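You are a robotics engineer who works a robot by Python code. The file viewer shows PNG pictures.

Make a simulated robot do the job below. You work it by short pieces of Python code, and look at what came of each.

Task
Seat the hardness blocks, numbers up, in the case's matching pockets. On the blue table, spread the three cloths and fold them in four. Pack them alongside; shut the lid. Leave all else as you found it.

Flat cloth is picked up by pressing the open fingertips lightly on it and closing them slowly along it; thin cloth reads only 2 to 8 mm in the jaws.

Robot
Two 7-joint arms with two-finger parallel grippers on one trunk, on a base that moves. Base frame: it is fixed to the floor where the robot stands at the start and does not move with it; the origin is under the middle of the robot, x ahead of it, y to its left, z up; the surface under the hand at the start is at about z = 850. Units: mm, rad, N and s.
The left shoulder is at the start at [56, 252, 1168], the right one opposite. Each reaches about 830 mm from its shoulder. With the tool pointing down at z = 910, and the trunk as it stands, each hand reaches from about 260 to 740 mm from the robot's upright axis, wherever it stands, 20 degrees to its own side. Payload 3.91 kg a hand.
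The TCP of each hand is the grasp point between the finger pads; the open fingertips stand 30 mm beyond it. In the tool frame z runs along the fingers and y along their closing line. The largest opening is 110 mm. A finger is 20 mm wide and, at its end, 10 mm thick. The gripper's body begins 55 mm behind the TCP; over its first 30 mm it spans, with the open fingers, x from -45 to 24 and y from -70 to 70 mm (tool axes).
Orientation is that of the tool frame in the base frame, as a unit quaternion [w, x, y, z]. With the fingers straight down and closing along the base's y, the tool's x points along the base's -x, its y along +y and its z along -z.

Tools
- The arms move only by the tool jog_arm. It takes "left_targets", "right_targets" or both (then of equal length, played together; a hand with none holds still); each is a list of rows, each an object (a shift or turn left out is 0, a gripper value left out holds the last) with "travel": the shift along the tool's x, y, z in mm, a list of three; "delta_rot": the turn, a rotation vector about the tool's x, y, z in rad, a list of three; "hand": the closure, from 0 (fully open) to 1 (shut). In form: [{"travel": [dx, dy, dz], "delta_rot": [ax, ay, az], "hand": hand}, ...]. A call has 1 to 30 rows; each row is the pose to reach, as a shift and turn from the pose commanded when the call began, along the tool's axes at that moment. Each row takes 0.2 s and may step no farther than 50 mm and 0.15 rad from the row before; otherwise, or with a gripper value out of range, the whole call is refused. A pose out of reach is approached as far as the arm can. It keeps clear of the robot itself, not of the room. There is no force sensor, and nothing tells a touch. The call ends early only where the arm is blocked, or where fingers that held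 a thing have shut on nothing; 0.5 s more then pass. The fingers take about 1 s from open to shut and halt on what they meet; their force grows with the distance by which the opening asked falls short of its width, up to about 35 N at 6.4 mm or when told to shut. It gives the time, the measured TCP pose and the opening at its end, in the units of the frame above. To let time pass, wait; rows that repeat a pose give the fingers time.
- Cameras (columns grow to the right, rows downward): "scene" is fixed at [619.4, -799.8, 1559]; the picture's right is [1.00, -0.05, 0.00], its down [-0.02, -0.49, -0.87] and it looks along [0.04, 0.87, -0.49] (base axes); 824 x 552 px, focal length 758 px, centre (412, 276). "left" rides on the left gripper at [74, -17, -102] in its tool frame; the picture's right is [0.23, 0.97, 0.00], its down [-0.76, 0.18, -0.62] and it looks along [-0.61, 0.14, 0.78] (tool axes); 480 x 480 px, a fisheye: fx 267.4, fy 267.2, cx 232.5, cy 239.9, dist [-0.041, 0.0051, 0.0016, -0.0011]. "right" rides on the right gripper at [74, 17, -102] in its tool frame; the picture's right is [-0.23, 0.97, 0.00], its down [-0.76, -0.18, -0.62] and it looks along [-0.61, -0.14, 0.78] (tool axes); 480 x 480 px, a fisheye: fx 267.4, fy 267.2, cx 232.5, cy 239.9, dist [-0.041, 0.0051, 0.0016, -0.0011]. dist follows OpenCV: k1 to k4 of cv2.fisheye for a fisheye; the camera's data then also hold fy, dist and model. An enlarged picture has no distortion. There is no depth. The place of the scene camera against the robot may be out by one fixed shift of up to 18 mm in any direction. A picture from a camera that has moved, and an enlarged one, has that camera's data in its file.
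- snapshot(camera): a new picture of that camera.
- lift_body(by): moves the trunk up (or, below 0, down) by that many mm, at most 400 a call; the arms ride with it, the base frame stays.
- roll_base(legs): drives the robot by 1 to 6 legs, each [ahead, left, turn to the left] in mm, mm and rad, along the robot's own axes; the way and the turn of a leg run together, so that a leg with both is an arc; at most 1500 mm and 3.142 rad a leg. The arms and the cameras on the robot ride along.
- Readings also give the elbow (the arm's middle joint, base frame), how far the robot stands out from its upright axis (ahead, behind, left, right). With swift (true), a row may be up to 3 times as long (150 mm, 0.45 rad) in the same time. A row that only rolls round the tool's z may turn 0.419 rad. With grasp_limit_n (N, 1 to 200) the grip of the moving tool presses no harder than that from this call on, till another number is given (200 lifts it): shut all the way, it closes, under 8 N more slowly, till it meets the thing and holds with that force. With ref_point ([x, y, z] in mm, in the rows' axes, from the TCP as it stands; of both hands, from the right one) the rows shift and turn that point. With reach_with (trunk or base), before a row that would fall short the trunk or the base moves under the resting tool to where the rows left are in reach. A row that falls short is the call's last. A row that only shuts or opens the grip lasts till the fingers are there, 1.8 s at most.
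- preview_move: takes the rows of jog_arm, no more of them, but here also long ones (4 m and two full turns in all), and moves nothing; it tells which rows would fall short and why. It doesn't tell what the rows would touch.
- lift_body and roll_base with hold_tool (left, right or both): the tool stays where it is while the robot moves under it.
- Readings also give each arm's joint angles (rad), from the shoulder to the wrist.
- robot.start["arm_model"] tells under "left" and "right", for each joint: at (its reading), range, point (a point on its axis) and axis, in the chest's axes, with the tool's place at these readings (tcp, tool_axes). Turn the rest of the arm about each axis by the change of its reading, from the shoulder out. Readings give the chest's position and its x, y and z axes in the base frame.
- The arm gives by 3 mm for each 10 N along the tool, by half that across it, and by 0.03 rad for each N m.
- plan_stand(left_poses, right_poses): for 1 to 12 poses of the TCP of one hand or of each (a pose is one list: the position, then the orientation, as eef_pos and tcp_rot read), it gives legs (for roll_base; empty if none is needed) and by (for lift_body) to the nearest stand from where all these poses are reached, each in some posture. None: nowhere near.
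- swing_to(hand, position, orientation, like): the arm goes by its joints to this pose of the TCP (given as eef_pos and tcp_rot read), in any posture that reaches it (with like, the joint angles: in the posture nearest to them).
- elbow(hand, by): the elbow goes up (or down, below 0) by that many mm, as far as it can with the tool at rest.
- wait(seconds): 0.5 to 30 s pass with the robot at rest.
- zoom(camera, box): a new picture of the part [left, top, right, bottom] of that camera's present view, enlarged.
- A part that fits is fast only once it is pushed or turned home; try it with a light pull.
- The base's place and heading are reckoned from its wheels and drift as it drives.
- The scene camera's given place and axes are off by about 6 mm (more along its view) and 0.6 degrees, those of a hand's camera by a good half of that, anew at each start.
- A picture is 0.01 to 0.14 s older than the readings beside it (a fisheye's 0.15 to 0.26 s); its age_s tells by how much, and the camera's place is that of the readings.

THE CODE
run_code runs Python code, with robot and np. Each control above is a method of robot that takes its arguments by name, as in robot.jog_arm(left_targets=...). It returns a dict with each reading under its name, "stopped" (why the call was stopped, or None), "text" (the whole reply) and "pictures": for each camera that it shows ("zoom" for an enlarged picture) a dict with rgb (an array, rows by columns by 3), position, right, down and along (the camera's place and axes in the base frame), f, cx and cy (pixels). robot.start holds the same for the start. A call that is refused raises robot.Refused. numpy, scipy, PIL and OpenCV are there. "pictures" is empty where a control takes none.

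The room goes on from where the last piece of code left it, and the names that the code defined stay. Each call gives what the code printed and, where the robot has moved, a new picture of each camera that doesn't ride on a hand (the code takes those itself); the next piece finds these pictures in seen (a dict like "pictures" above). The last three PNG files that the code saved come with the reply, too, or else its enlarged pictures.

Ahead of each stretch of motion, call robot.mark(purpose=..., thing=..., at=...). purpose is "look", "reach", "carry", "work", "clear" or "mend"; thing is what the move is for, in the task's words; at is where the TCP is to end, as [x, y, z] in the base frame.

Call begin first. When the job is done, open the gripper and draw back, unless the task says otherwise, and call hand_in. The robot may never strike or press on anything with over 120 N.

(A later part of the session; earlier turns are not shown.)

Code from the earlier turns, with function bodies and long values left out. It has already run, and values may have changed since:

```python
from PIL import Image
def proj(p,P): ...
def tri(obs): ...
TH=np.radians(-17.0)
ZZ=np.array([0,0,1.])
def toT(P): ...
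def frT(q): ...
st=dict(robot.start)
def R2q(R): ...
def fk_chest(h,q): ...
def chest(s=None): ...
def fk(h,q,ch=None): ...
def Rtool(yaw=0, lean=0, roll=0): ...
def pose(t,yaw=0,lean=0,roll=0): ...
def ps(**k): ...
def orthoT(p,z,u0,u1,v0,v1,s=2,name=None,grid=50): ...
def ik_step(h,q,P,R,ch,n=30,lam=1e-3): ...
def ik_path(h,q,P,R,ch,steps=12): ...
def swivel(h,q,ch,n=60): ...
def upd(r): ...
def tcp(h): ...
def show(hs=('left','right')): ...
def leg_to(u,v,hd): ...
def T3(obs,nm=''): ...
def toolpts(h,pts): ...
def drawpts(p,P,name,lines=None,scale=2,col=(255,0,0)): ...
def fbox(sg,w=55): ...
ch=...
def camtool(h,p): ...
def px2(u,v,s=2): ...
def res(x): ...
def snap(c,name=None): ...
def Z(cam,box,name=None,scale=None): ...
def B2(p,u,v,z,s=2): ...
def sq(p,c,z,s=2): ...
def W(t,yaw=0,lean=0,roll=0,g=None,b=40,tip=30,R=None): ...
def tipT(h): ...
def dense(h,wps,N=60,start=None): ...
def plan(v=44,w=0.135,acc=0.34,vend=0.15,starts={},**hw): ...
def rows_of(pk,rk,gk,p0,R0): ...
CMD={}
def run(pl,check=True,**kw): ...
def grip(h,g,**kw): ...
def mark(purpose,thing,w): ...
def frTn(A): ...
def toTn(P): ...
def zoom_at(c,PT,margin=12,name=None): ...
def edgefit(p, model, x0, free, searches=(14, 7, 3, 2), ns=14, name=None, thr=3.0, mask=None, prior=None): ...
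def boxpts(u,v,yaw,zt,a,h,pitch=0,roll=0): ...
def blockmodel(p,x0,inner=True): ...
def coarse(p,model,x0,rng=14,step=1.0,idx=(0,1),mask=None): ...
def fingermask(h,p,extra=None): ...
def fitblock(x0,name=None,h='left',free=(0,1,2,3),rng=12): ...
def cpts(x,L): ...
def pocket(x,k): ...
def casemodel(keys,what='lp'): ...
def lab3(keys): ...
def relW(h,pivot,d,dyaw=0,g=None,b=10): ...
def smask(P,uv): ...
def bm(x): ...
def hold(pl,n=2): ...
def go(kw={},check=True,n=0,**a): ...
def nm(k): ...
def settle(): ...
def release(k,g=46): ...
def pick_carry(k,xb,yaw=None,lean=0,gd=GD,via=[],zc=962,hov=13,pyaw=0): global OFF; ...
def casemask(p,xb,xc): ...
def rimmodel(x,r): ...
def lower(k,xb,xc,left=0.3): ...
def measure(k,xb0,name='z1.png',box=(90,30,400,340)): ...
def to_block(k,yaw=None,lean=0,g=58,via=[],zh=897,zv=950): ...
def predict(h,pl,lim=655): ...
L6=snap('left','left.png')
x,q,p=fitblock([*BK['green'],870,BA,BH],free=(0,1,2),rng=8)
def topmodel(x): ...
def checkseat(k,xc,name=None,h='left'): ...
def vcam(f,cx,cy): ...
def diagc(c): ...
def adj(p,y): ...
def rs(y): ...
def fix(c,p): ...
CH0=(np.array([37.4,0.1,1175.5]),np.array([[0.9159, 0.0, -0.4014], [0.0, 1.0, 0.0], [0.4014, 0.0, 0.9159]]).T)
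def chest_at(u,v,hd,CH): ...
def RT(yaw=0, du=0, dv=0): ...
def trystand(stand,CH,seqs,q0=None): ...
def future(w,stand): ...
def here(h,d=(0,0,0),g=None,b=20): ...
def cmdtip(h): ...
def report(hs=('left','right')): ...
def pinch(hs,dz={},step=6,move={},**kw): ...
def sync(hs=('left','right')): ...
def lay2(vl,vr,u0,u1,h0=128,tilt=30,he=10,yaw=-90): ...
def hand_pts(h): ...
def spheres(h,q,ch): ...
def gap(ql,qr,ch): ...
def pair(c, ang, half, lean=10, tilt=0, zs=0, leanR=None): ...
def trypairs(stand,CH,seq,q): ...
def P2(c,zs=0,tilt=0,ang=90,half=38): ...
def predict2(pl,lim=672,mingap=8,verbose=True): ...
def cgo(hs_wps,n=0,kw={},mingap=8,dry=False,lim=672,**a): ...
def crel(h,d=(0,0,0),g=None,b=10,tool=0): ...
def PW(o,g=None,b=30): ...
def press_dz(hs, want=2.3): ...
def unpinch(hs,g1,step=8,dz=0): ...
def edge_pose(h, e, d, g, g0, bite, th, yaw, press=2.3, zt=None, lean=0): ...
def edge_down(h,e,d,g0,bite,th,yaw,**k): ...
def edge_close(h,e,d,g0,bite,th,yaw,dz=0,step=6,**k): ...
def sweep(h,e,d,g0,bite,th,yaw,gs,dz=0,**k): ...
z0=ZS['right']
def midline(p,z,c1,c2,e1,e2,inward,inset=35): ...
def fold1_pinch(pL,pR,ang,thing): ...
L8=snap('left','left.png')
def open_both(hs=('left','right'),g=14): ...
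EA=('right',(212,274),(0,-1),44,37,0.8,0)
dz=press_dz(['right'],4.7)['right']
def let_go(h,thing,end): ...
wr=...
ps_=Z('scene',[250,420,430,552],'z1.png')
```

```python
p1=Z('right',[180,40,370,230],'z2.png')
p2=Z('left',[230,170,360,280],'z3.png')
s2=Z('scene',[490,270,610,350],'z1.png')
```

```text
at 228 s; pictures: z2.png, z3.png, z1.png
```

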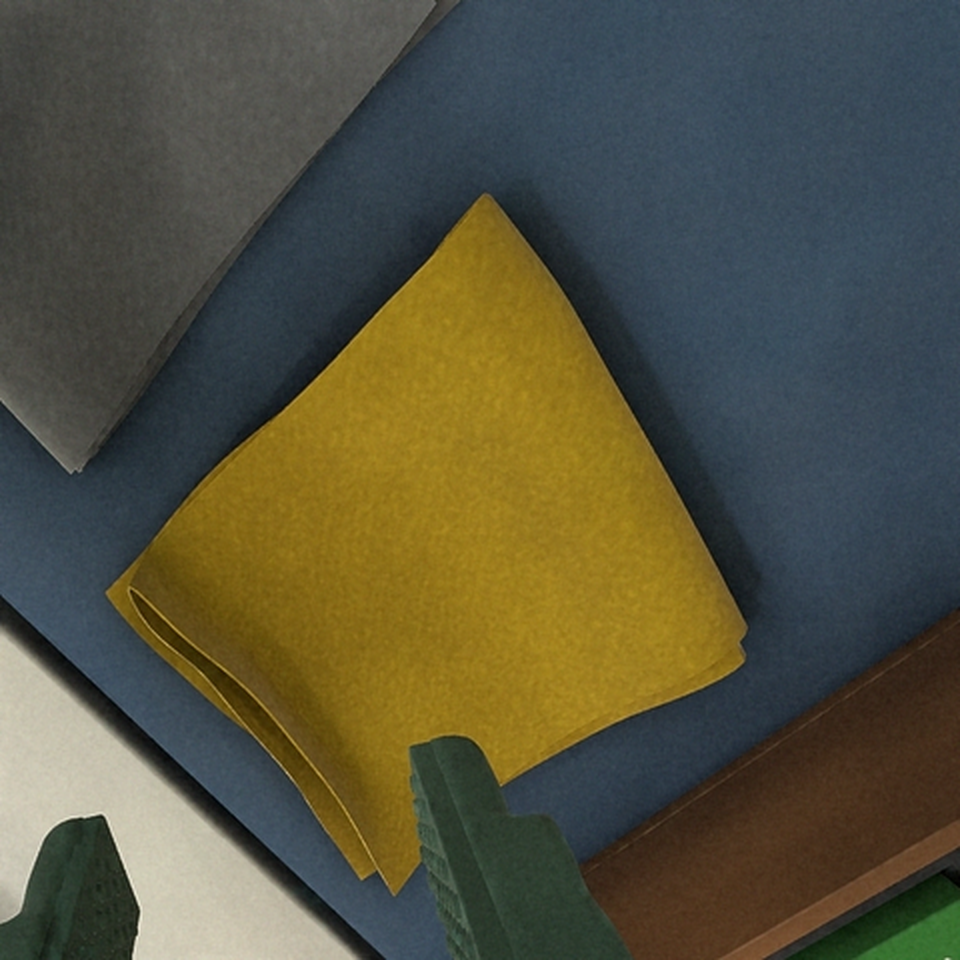

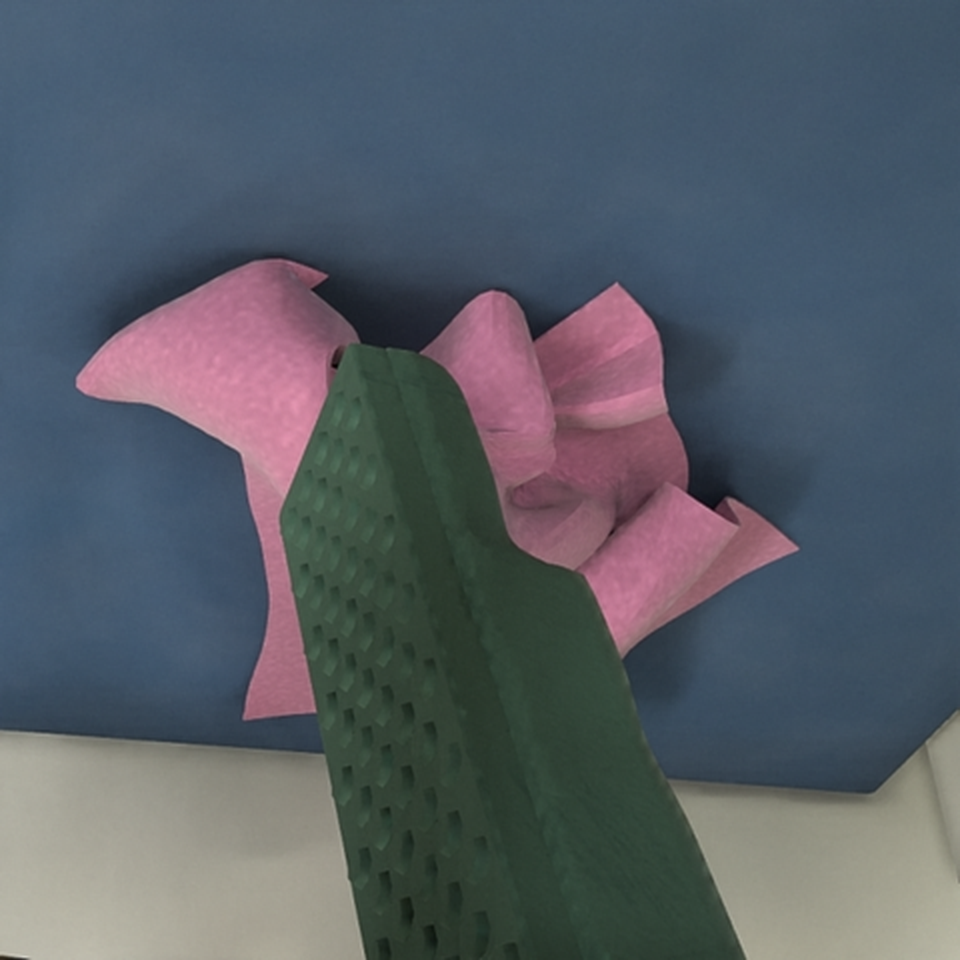

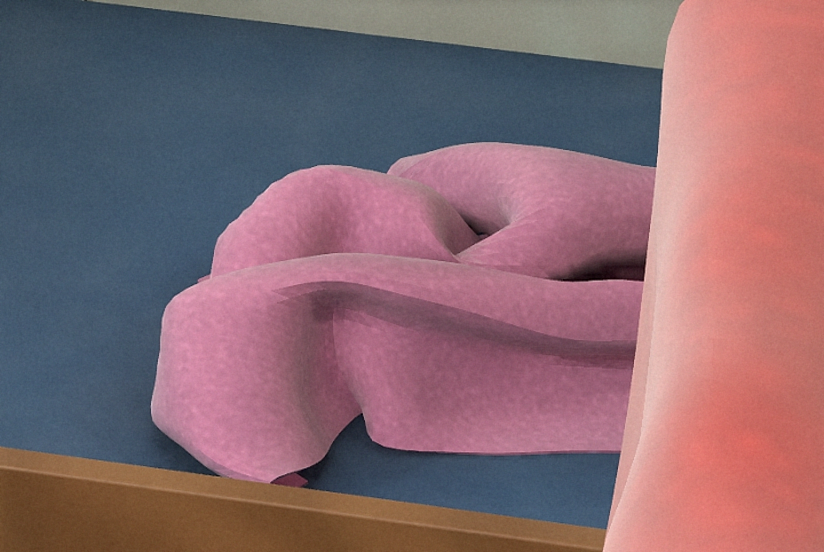

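```python
T3([(p1,*px2(128,589)),(ps_,144,398)],'yellow hem corner');T3([(p1,*px2(106,592)),(ps_,128,466)],'yellow low corner')
T3([(p2,*px2(617,283)),(L6,*px2(788,340)),(L8,*px2(0,0))][:2],'C')
T3([(p2,*px2(799,548)),(L6,*px2(829,488))],'B')
T3([(p2,*px2(328,277)),(L6,*px2(665,329))],'D')
T3([(p2,*px2(495,292)),(L6,*px2(741,340))],'ridge')
T3([(p2,*px2(77,384)),(L6,*px2(543,397))],'tip')
T3([(p2,*px2(667,410)),(L6,*px2(816,398))],'C flap end')
print(B2(p2,243,720,854),B2(p2,617,283,854),B2(p2,799,548,854),B2(p2,328,277,854))
im=Image.fromarray(L6['rgb'][140:320,255:435]).resize((900,900),Image.LANCZOS);im.save('z1.png')
b=orthoT(p2,862,320,580,460,700,3.6,'o2.png',20)
```

```text
yellow hem corner [155.4  35.3 871.7] [2.2 2.2]
yellow low corner [153.4  25.8 854.3] [2. 2.]
C [369.7 593.9 855.9] [0.5 0.5]
B [449.8 663.  857.9] [0.5 0.5]
D [372.9 538.1 857.9] [0.3 0.3]
ridge [372.4 570.6 858.3] [0.5 0.5]
tip [397.2 493.  871.4] [1.6 1.6]
C flap end [384.1 606.4 874. ] [1. 1.]
[564.45 550.72 854.  ] [372.23 595.3  854.  ] [456.02 666.42 854.  ] [377.4  539.33 854.  ]
at 228 s; pictures: z1.png, o2.png
```

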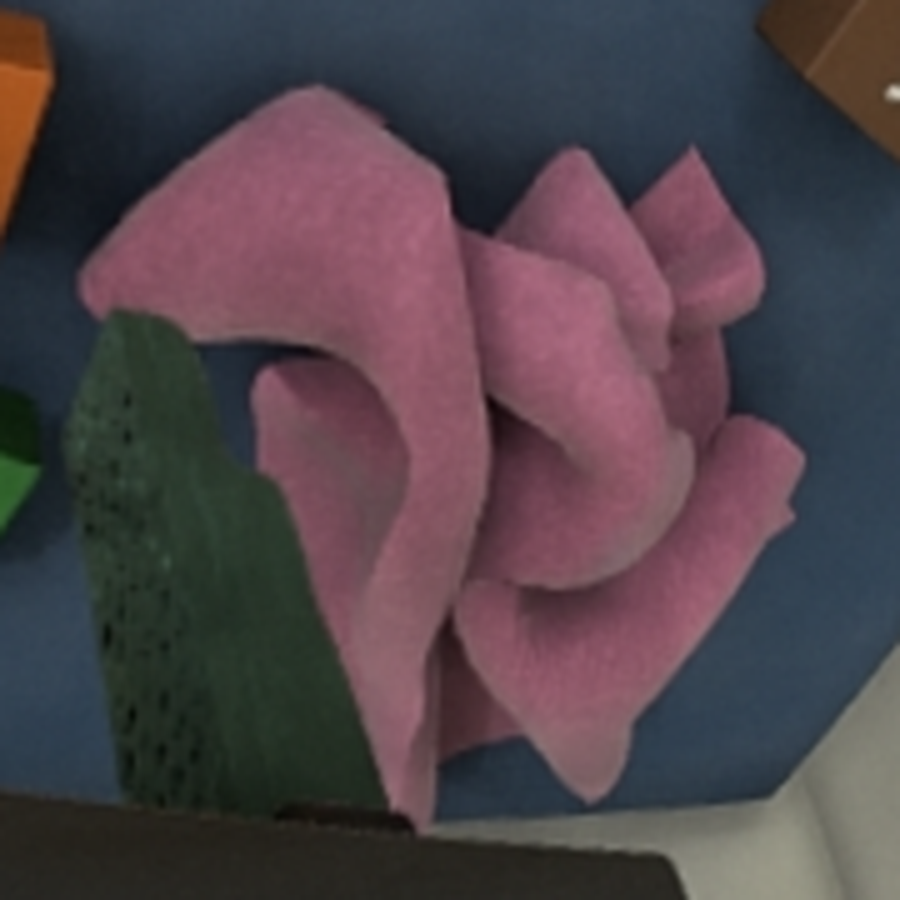

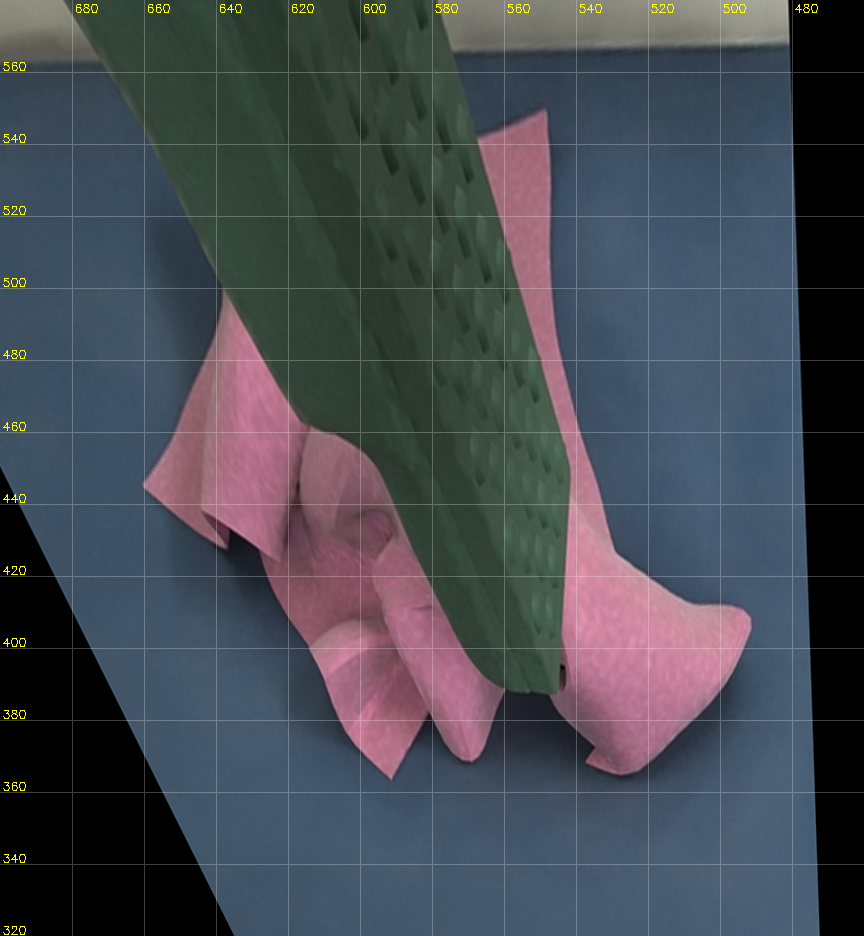

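```python
import inspect
p=snap('scene','s.png')
```

```text
at 228 s; pictures: s.png
```

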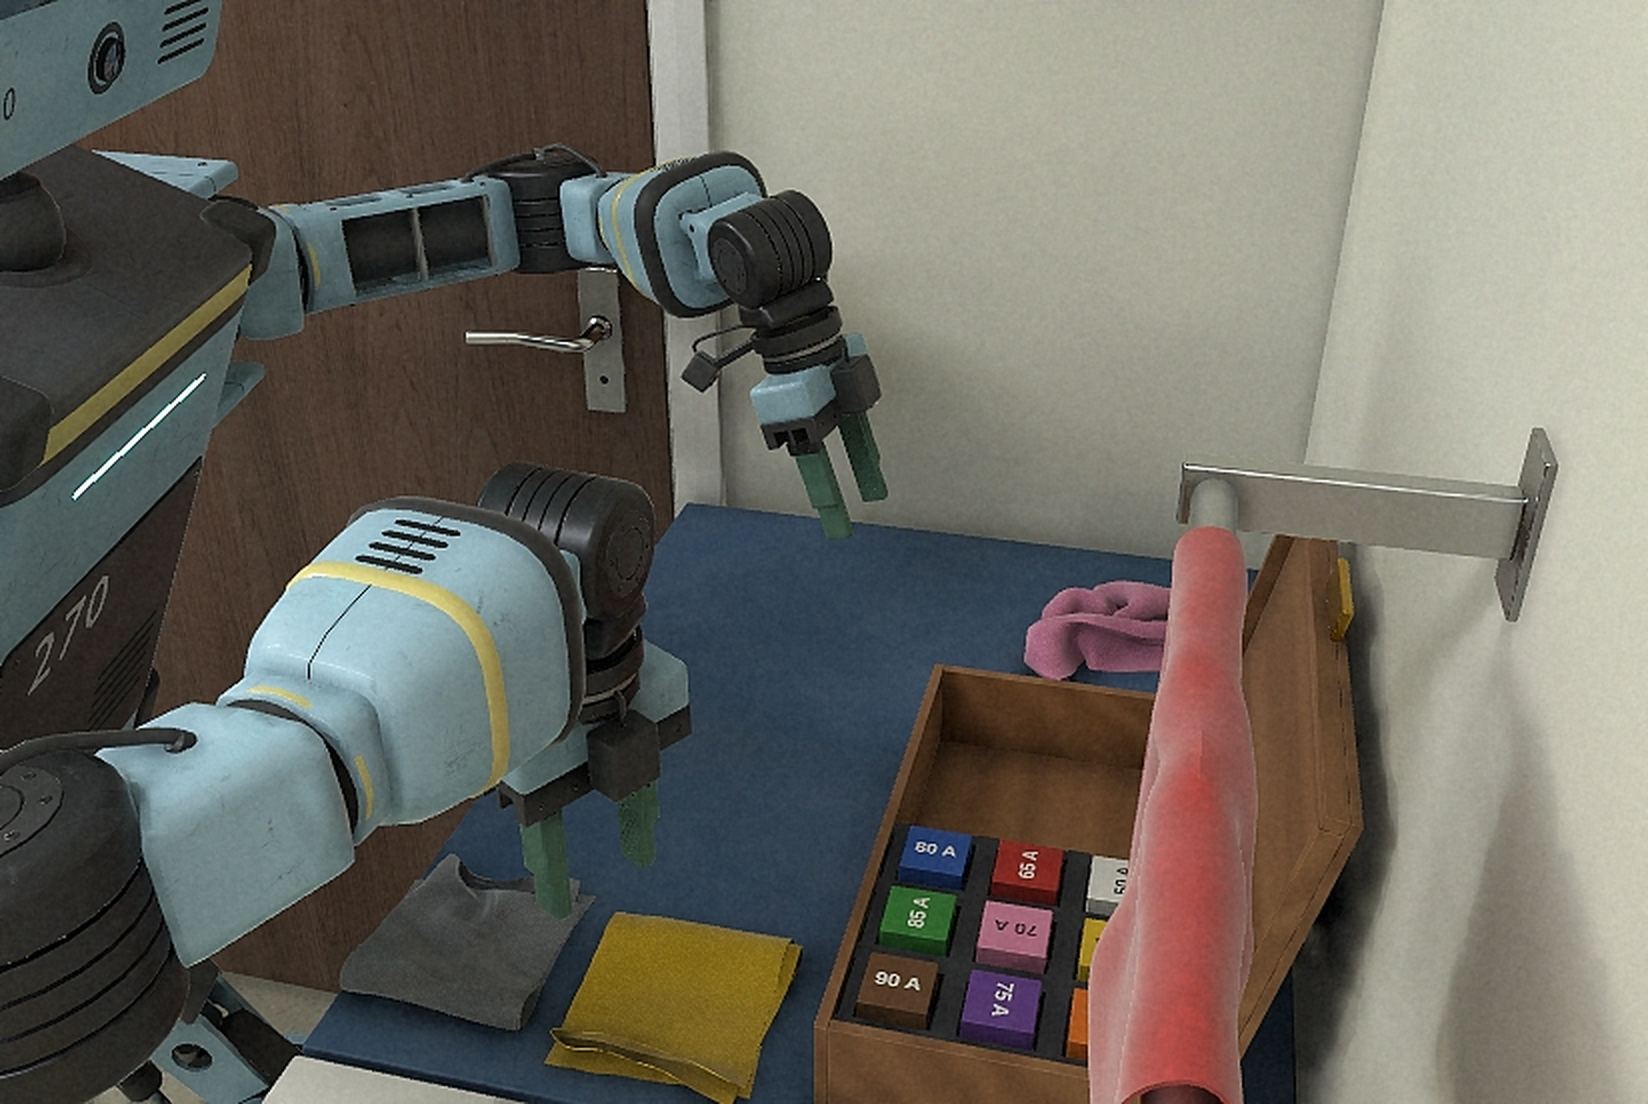

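```python
pl0=snap('left','l.png')
uv=proj(pl0,np.array([frT([450,580,860])]))[0];print(uv)
pz=Z('left',[uv[0]-90,uv[1]-90,uv[0]+90,uv[1]+90],'lz.png')
report()
```

```text
[296.08 229.51]
left tip [235.3 479.8 999.8] meas-cmd [ 0.3 -0.2 -0.2] rot err [-0.12  0.25  0.02] grip 57.8 elbow [ -91.  662. 1161.]
right tip [184.6  49.6 974.9] meas-cmd [-0.4 -0.4  0.1] rot err [-0.15 -0.06  0.03] grip 48.2 elbow [ 110. -251. 1197.]
at 228 s; pictures: l.png, lz.png
```

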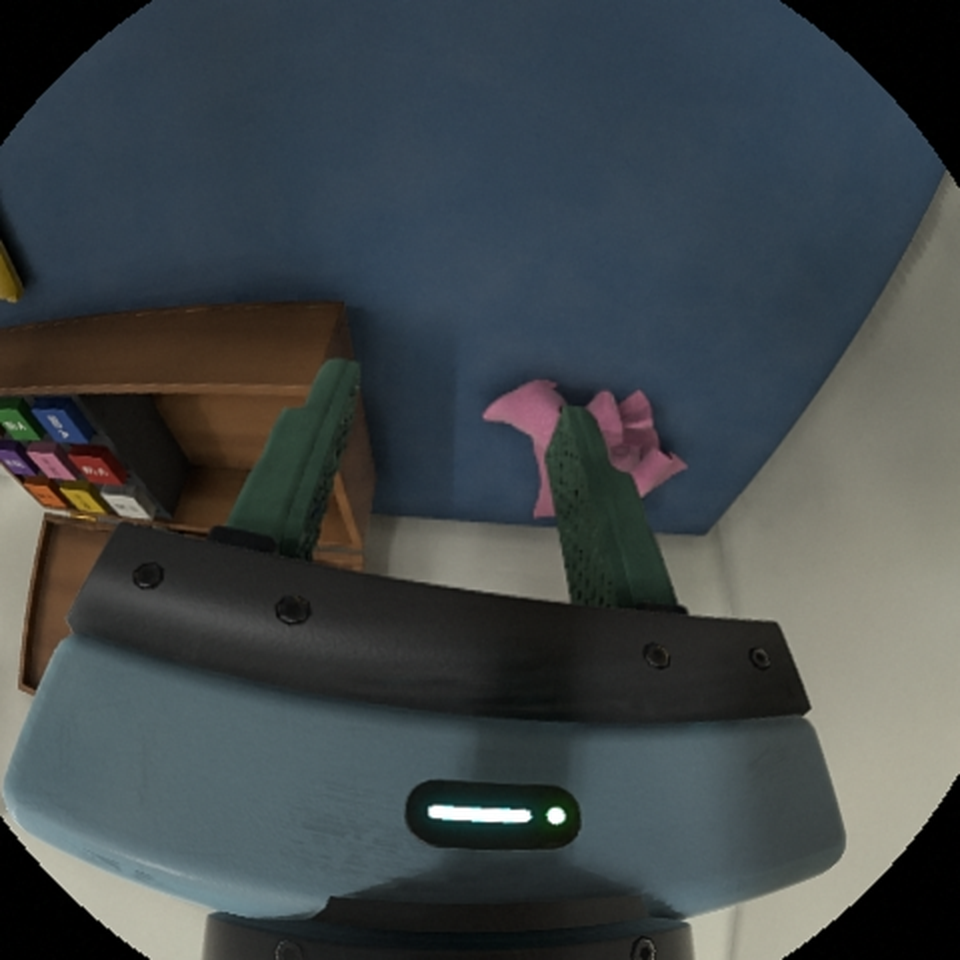

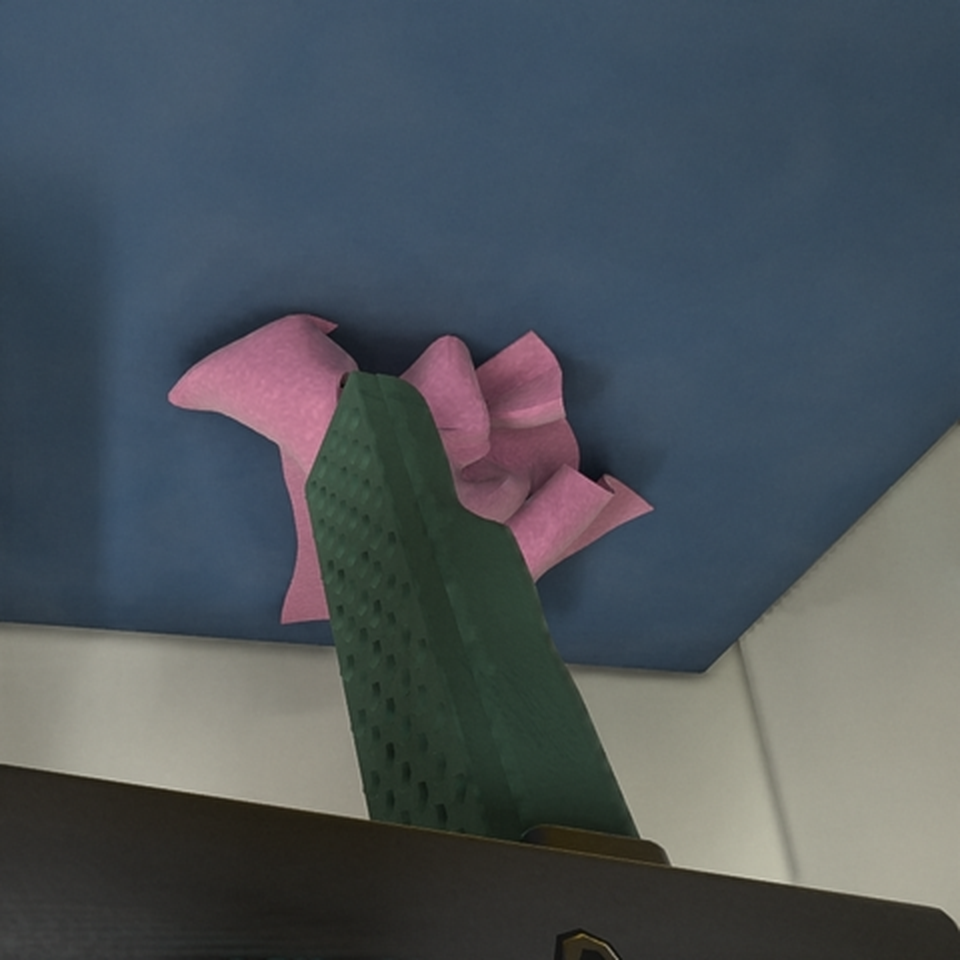

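```python
cur=(-290,128,10.5)
print(st['robot x, y, heading'], toT(np.r_[st['robot x, y, heading'][:2],0]), np.degrees(st['robot x, y, heading'][2]-TH))
for yaw in (-20,0,15):
  for lean in (15,25):
    R=Rtool(yaw,lean)
    print('yaw',yaw,'lean',lean)
    trystand(cur,CH0,dict(left=[([350,590,905],R),([382,596,853],R)]))
```

```text
[102.9, 63.1, -0.114] [-290.16  127.85    0.  ] 10.468281135508617
yaw -20 lean 15
stand (-290, 128, 10.5) z 1176.0
   left [350, 590, 905] err 0.0 [ 1.84  0.52 -1.39  0.71  1.5  -1.3  -0.37] elbow [ -10.  578. 1130.]  
   left [382, 596, 853] err 0.069 [ 1.8   0.3  -1.4   0.27  1.56 -1.21 -0.6 ] elbow [  22.  514. 1112.]  
yaw -20 lean 25
stand (-290, 128, 10.5) z 1176.0
   left [350, 590, 905] err 0.0 [ 1.78  0.67 -1.35  0.96  1.51 -1.13 -0.3 ] elbow [ -46.  618. 1116.]  
   left [382, 596, 853] err 0.0 [ 1.74  0.44 -1.32  0.5   1.57 -1.06 -0.56] elbow [  -2.  556. 1098.]  
yaw 0 lean 15
stand (-290, 128, 10.5) z 1176.0
   left [350, 590, 905] err 0.0 [ 1.84  0.55 -1.42  0.82  1.41 -1.28  0.08] elbow [ -15.  585. 1130.]  
   left [382, 596, 853] err 0.031 [ 1.8   0.27 -1.4   0.27  1.46 -1.18 -0.21] elbow [  26.  506. 1112.]  
yaw 0 lean 25
stand (-290, 128, 10.5) z 1176.0
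   left [350, 590, 905] err 0.0 [ 1.79  0.69 -1.4   1.09  1.32 -1.11  0.22] elbow [ -50.  622. 1119.]  
   left [382, 596, 853] err 0.0 [ 1.73  0.52 -1.39  0.74  1.37 -1.01  0.04] elbow [ -16.  576. 1096.]  
yaw 15 lean 15
stand (-290, 128, 10.5) z 1176.0
   left [350, 590, 905] err 0.0 [ 1.85  0.54 -1.43  0.85  1.34 -1.3   0.4 ] elbow [ -13.  582. 1130.]  
   left [382, 596, 853] err 0.014 [ 1.81  0.18 -1.39  0.11  1.4  -1.16  0.01] elbow [  37.  474. 1116.]  
yaw 15 lean 25
stand (-290, 128, 10.5) z 1176.0
   left [350, 590, 905] err 0.0 [ 1.8   0.67 -1.43  1.12  1.2  -1.16  0.58] elbow [ -44.  617. 1121.]  
   left [382, 596, 853] err 0.0 [ 1.74  0.5  -1.43  0.79  1.23 -1.03  0.42] elbow [ -13.  573. 1098.]
at 228 s; pictures: none, as the robot has not moved
```

```python
Rp=Rtool(0,22)
w=W([355,592,903],R=Rp,g=46)
mark('reach','pink cloth',W([382,596,853],R=Rp))
r=cgo(dict(left=[w]));settle();report(['left'])
pl1=snap('left')
uv=proj(pl1,np.array([frT([410,585,860])]))[0];print(uv)
pz1=Z('left',[uv[0]-130,uv[1]-130,uv[0]+130,uv[1]+130],'lz.png')
ps=Z('scene',[480,260,620,360],'sz.png')
```

```text
rows 7 min gap 303 left elbow v max 661.0 bad set() q [ 1.8   0.62 -1.41  0.96  1.36 -1.16  0.16] [ 2.09  0.72 -1.62  1.96 -1.49  1.55 -1.19]
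left tip [354.5 591.9 903. ] meas-cmd [-0.5 -0.1 -0. ] rot err [0.12 0.07 0.08] grip 46.8 elbow [ -35.  608. 1121.]
[212.37 201.17]
at 231 s; pictures: scene, lz.png, sz.png
```

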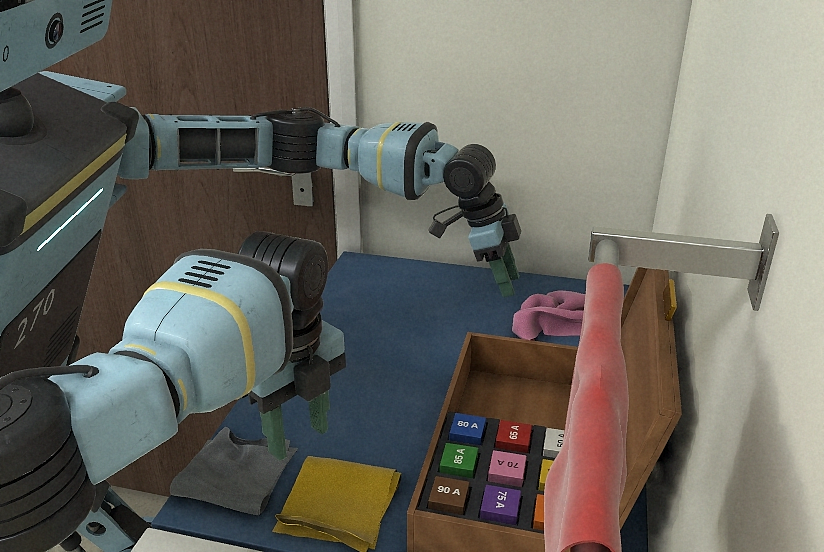

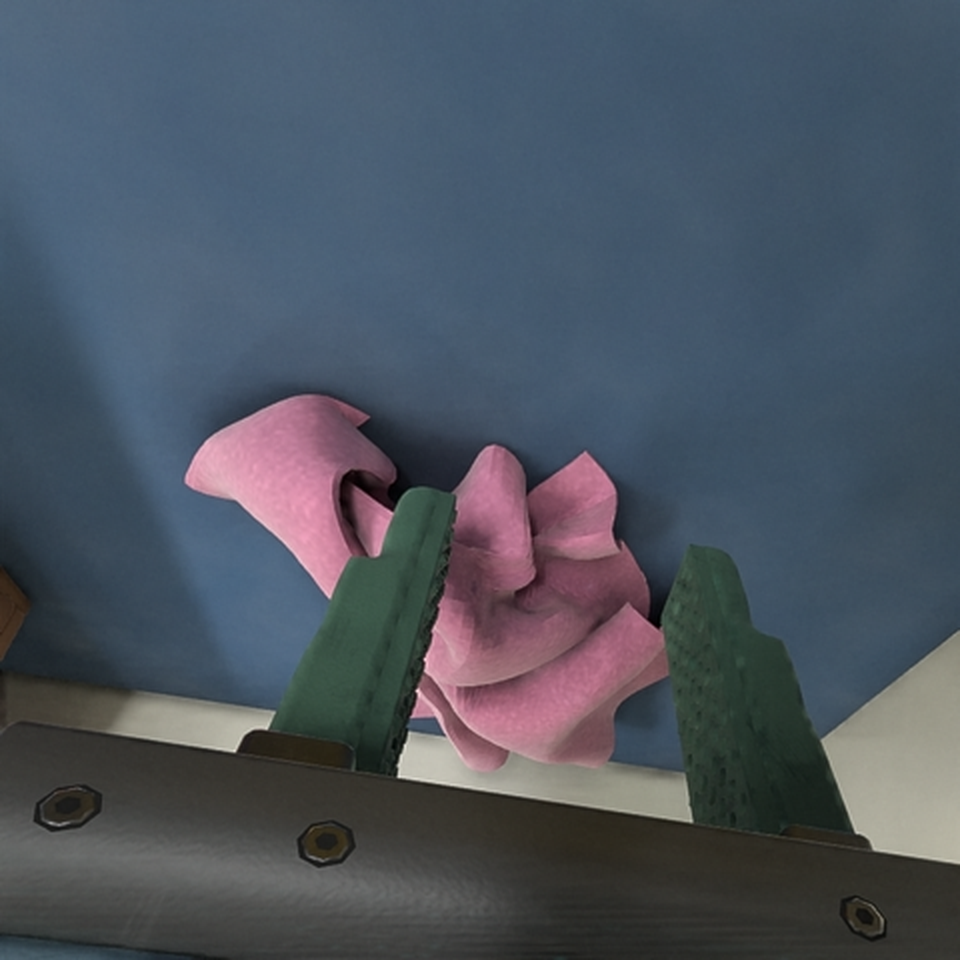

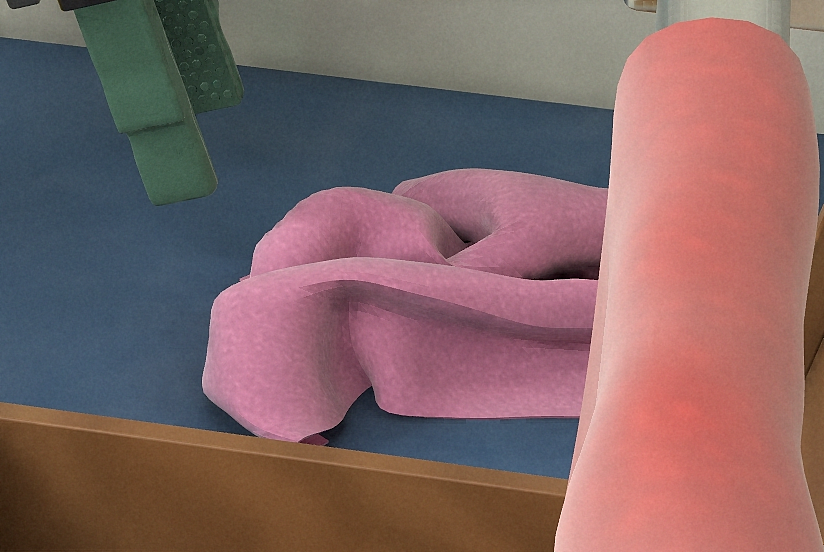

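```python
def TT(a,b,nm): return T3([(pz,*px2(*a,2)),(pz1,*px2(*b,2))],nm)
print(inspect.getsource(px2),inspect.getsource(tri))
for nm,a,b in [('C',(532,332),(586,452)),('e1',(562,370),(616,490)),('e2',(565,420),(619,552)),('ridge tip',(449,336),(494,445)),('meet',(478,371),(528,497)),('D',(337,326),(371,417)),('foldtip',(168,400),(186,483)),('valley',(578,460),(649,595)),('B-ridge',(566,466),(628,603))]:
    TT(a,b,nm)
im=orthoT(pz1,860,340,470,480,670,5,'o.png',grid=10)
```

```text
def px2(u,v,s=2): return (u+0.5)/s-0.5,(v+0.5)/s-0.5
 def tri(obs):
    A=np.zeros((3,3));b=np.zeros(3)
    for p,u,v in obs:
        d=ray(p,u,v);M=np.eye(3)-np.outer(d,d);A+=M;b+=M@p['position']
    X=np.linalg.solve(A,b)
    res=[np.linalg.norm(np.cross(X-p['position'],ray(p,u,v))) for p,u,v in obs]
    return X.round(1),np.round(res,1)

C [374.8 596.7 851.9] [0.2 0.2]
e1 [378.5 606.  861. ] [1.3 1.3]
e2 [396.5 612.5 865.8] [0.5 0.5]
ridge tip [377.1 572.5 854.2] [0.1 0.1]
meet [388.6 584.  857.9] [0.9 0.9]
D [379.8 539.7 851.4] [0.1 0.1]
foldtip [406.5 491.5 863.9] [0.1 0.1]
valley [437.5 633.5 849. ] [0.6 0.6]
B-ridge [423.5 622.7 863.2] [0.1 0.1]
at 231 s; pictures: o.png
```

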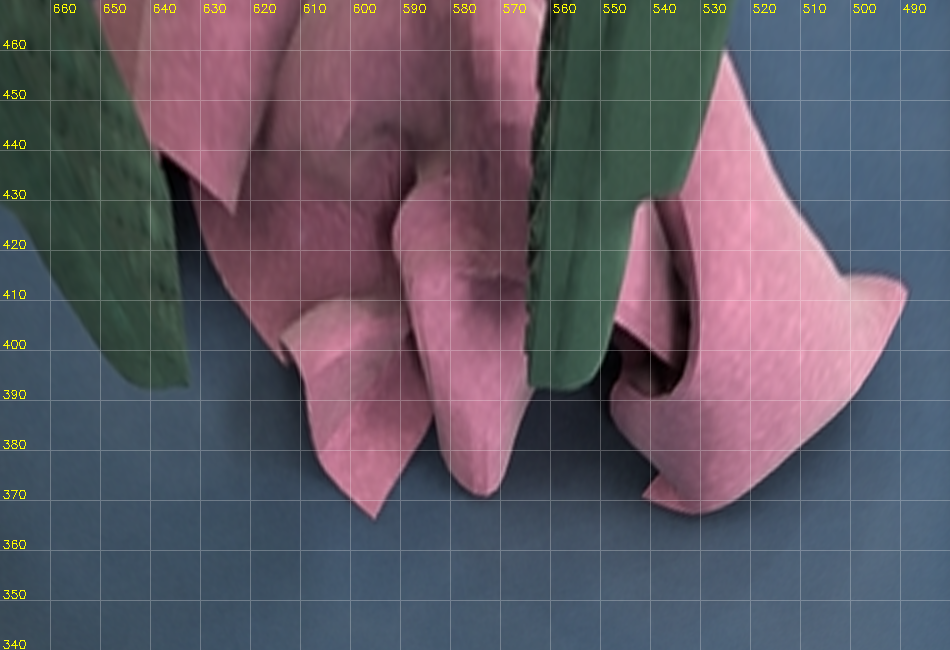

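```python
w=W([387,606.5,856],R=Rp,g=33)
mark('reach','pink cloth',w)
r=cgo(dict(left=[W([381,606.5,876],R=Rp,g=33,b=8),w]),v=22,vend=0.08,acc=0.25,n=1);report(['left'])
settle()
pl2=snap('left')
uv=proj(pl2,np.array([frT([390,600,860])]))[0]
pz2=Z('left',[uv[0]-110,uv[1]-110,uv[0]+110,uv[1]+110],'lz.png');report(['left'])
```

```text
rows 7 min gap 380 left elbow v max 603.0 bad set() q [ 1.77  0.4  -1.37  0.49  1.42 -1.07 -0.12] [ 2.1   0.72 -1.62  1.96 -1.49  1.56 -1.19]
left tip [386.6 606.5 857.1] meas-cmd [-0.4  0.   1.1] rot err [-0.05  0.33  0.23] grip 32.8 elbow [   7.  543. 1104.]
left tip [386.7 606.5 857.1] meas-cmd [-0.3  0.   1.1] rot err [-0.05  0.33  0.23] grip 32.9 elbow [   7.  543. 1104.]
at 233 s; pictures: scene, lz.png
```

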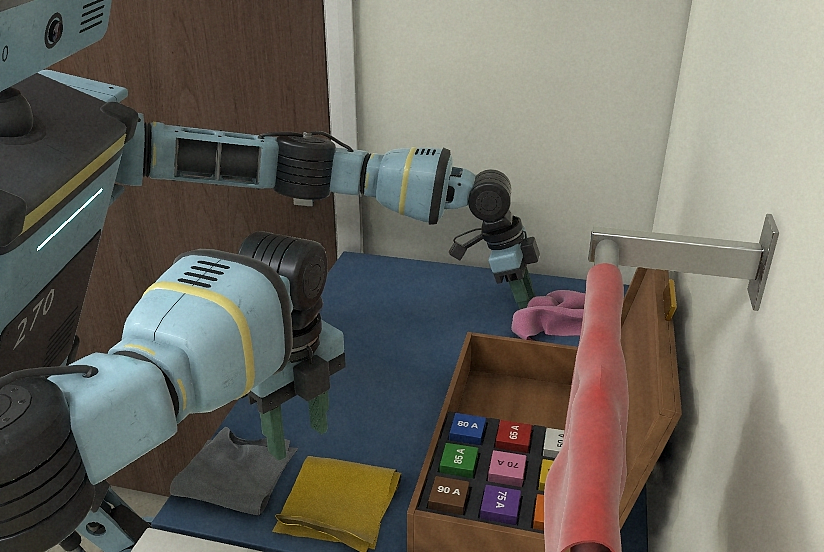

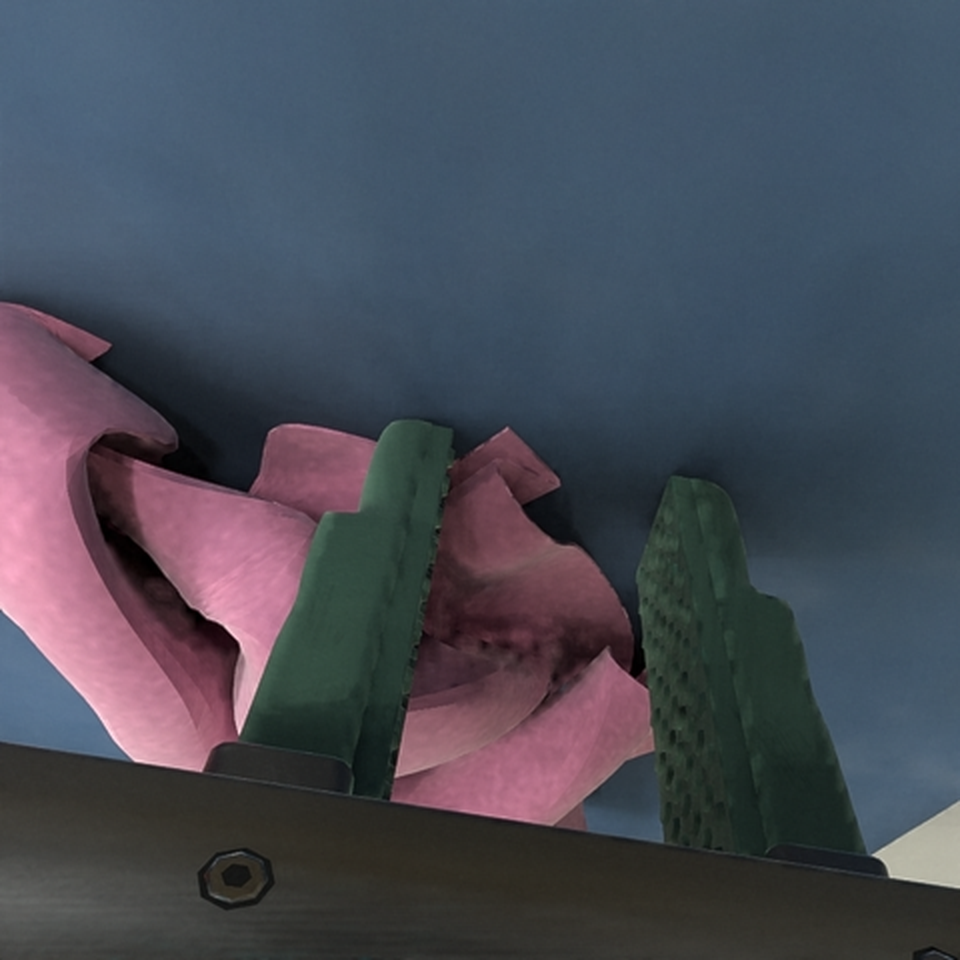

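```python
mark('work','pink cloth',W([387,593,856],R=Rp))
r=pinch(['left'],dz={'left':-1.2},step=6,move={'left':(0,-14)})
if r.get('stopped'):sync()
settle();report(['left'])
pl2=snap('left')
uv=proj(pl2,np.array([frT([390,593,860])]))[0]
pz2=Z('left',[uv[0]-110,uv[1]-110,uv[0]+110,uv[1]+110],'lz.png')
```

```text
left tip [387.2 595.5 857.4] meas-cmd [0.2 3.  2.6] rot err [-0.43 -0.33 -0.03] grip 2.5 elbow [   2.  552. 1101.]
at 235 s; pictures: scene, lz.png
```

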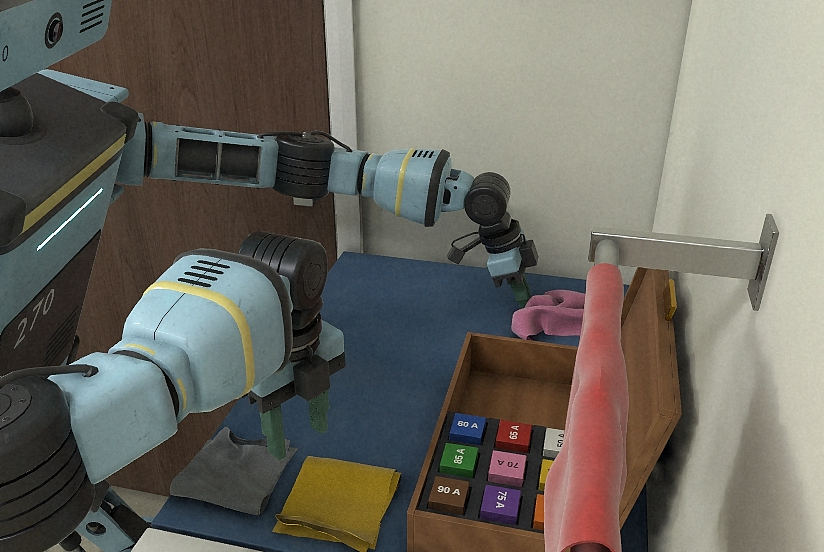

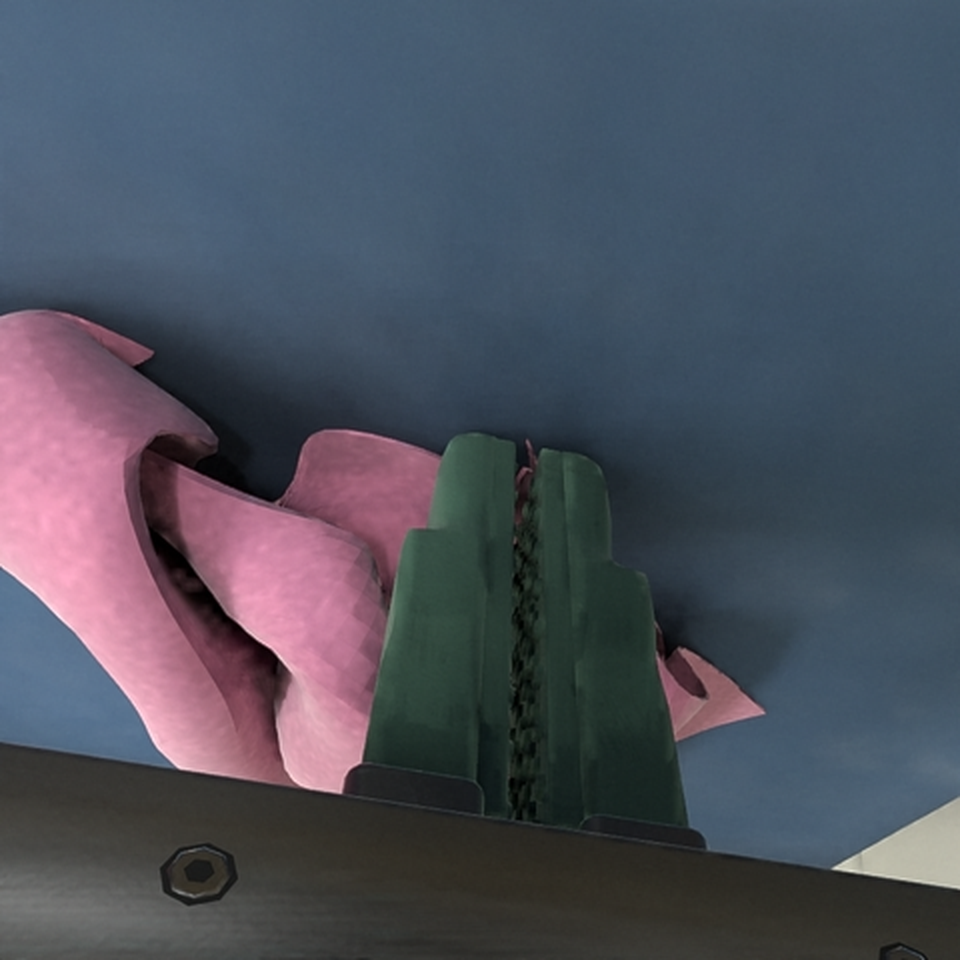

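```python
wps=[W([375,593,895],R=Rtool(0,22),b=20),W([290,555,1060],R=Rtool(-10,32),b=80),W([215,460,1205],R=Rtool(-25,42),b=80),W([215,290,1215],R=Rtool(-45,45))]
pl=cgo(dict(left=wps),v=40,dry=True)
q=np.array(st['left_joint angles']);ch=chest()
for i in range(len(pl['left'][0])):
    q,e=ik_step('left',q,pl['left'][0][i],pl['left'][1][i],ch);print(i,toT(pl['left'][0][i]).round(),q.round(2),toT(fk('left',q,ch)[2][3]).round())
```

```text
rows 17 min gap 180 left elbow v max 683.0 bad set() q [ 2.13  0.67 -1.12  1.83  1.64 -1.3   0.26] [ 2.1   0.72 -1.62  1.96 -1.49  1.55 -1.19]
Traceback (most recent call last):
  File "code91", line 3, in <module>
    pl=cgo(dict(left=wps),v=40,dry=True)
  File "code55", line 14, in cgo
    pl=plan(starts={h:CMD[h] for h in hs_wps},**hs_wps,**a);predict2(pl,mingap=mingap,lim=lim)
                                                            ~~~~~~~~^^^^^^^^^^^^^^^^^^^^^^^^^^
  File "code55", line 12, in predict2
    assert min(G)>=mingap,'arms too near';assert E[:,1].max()<lim,'elbow near wall'
                                                 ^^^^^^^^^^^^^^^^
AssertionError: elbow near wall
at 235 s; pictures: none, as the robot has not moved
```

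```python
def trace(h,pl):
    q=np.array(st[h+'_joint angles']);ch=chest()
    for i in range(len(pl[h][0])):
        q,e=ik_step(h,q,pl[h][0][i],pl[h][1][i],ch);print(i,toT(pl[h][0][i]+30*pl[h][1][i][:,2]).round(),q.round(2),toT(fk(h,q,ch)[2][3]).round(),round(e,3))
wps=[W([380,590,895],R=Rtool(0,22),b=20),W([330,535,1080],R=Rtool(-15,28),b=80),W([250,430,1215],R=Rtool(-35,36),b=80),W([225,290,1220],R=Rtool(-45,42))]
pl=cgo(dict(left=wps),v=40,dry=True,lim=700);trace('left',pl)
```

```text
rows 17 min gap 182 left elbow v max 645.0 bad set() q [ 2.15  0.62 -1.12  1.74  1.65 -1.37  0.23] [ 2.1   0.72 -1.62  1.96 -1.49  1.55 -1.19]
0 [384. 592. 870.] [ 1.77  0.45 -1.37  0.64  1.37 -1.1  -0.  ] [  -4.  561. 1107.] 0.0
1 [379. 589. 897.] [ 1.8   0.51 -1.37  0.76  1.36 -1.15  0.06] [ -12.  577. 1118.] 0.0
2 [370. 579. 932.] [ 1.84  0.58 -1.36  0.92  1.36 -1.2   0.09] [ -25.  597. 1131.] 0.0
3 [361. 569. 967.] [ 1.88  0.63 -1.35  1.04  1.38 -1.24  0.11] [ -36.  612. 1143.] 0.0
4 [ 351.  558. 1002.] [ 1.92  0.67 -1.33  1.13  1.4  -1.29  0.11] [ -44.  622. 1156.] 0.0
5 [ 341.  546. 1037.] [ 1.96  0.7  -1.31  1.21  1.42 -1.33  0.11] [ -51.  629. 1169.] 0.0
6 [ 329.  532. 1070.] [ 2.    0.73 -1.29  1.28  1.45 -1.37  0.11] [ -57.  635. 1180.] 0.0
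7 [ 315.  515. 1102.] [ 2.04  0.75 -1.26  1.35  1.49 -1.41  0.09] [ -64.  640. 1190.] 0.0
8 [ 300.  495. 1131.] [ 2.07  0.77 -1.23  1.42  1.53 -1.44  0.08] [ -69.  643. 1199.] 0.0
9 [ 283.  473. 1159.] [ 2.1   0.78 -1.2   1.48  1.58 -1.46  0.07] [ -73.  645. 1207.] 0.0
10 [ 268.  448. 1184.] [ 2.12  0.77 -1.17  1.53  1.62 -1.48  0.07] [ -74.  644. 1214.] 0.0
11 [ 254.  417. 1203.] [ 2.14  0.76 -1.14  1.59  1.66 -1.48  0.08] [ -70.  641. 1220.] 0.0
12 [ 243.  381. 1214.] [ 2.15  0.73 -1.12  1.64  1.67 -1.46  0.12] [ -64.  634. 1224.] 0.0
13 [ 235.  346. 1218.] [ 2.15  0.69 -1.12  1.69  1.67 -1.42  0.17] [ -55.  625. 1225.] 0.0
14 [ 230.  319. 1219.] [ 2.15  0.66 -1.12  1.72  1.66 -1.4   0.2 ] [ -47.  617. 1226.] 0.0
15 [ 227.  300. 1220.] [ 2.15  0.63 -1.12  1.73  1.66 -1.38  0.22] [ -41.  611. 1226.] 0.0
16 [ 225.  290. 1220.] [ 2.15  0.62 -1.12  1.74  1.65 -1.37  0.23] [ -38.  608. 1227.] 0.0
at 235 s; pictures: none, as the robot has not moved
```

```python
mark('carry','pink cloth',wps[-1])
r=cgo(dict(left=wps),v=40);settle();report(['left'])
pl3=snap('left','l.png');ps=Z('scene',[250,100,560,440],'sz.png');pr=snap('right','r.png')
```

```text
rows 17 min gap 182 left elbow v max 645.0 bad set() q [ 2.15  0.62 -1.12  1.74  1.65 -1.37  0.23] [ 2.1   0.72 -1.62  1.96 -1.49  1.55 -1.19]
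left tip [ 225.5  289.4 1219. ] meas-cmd [ 0.5 -0.6 -1. ] rot err [ 0.   -0.1   0.03] grip 2.2 elbow [ -40.  609. 1230.]
at 240 s; pictures: scene, l.png, sz.png, r.png
```

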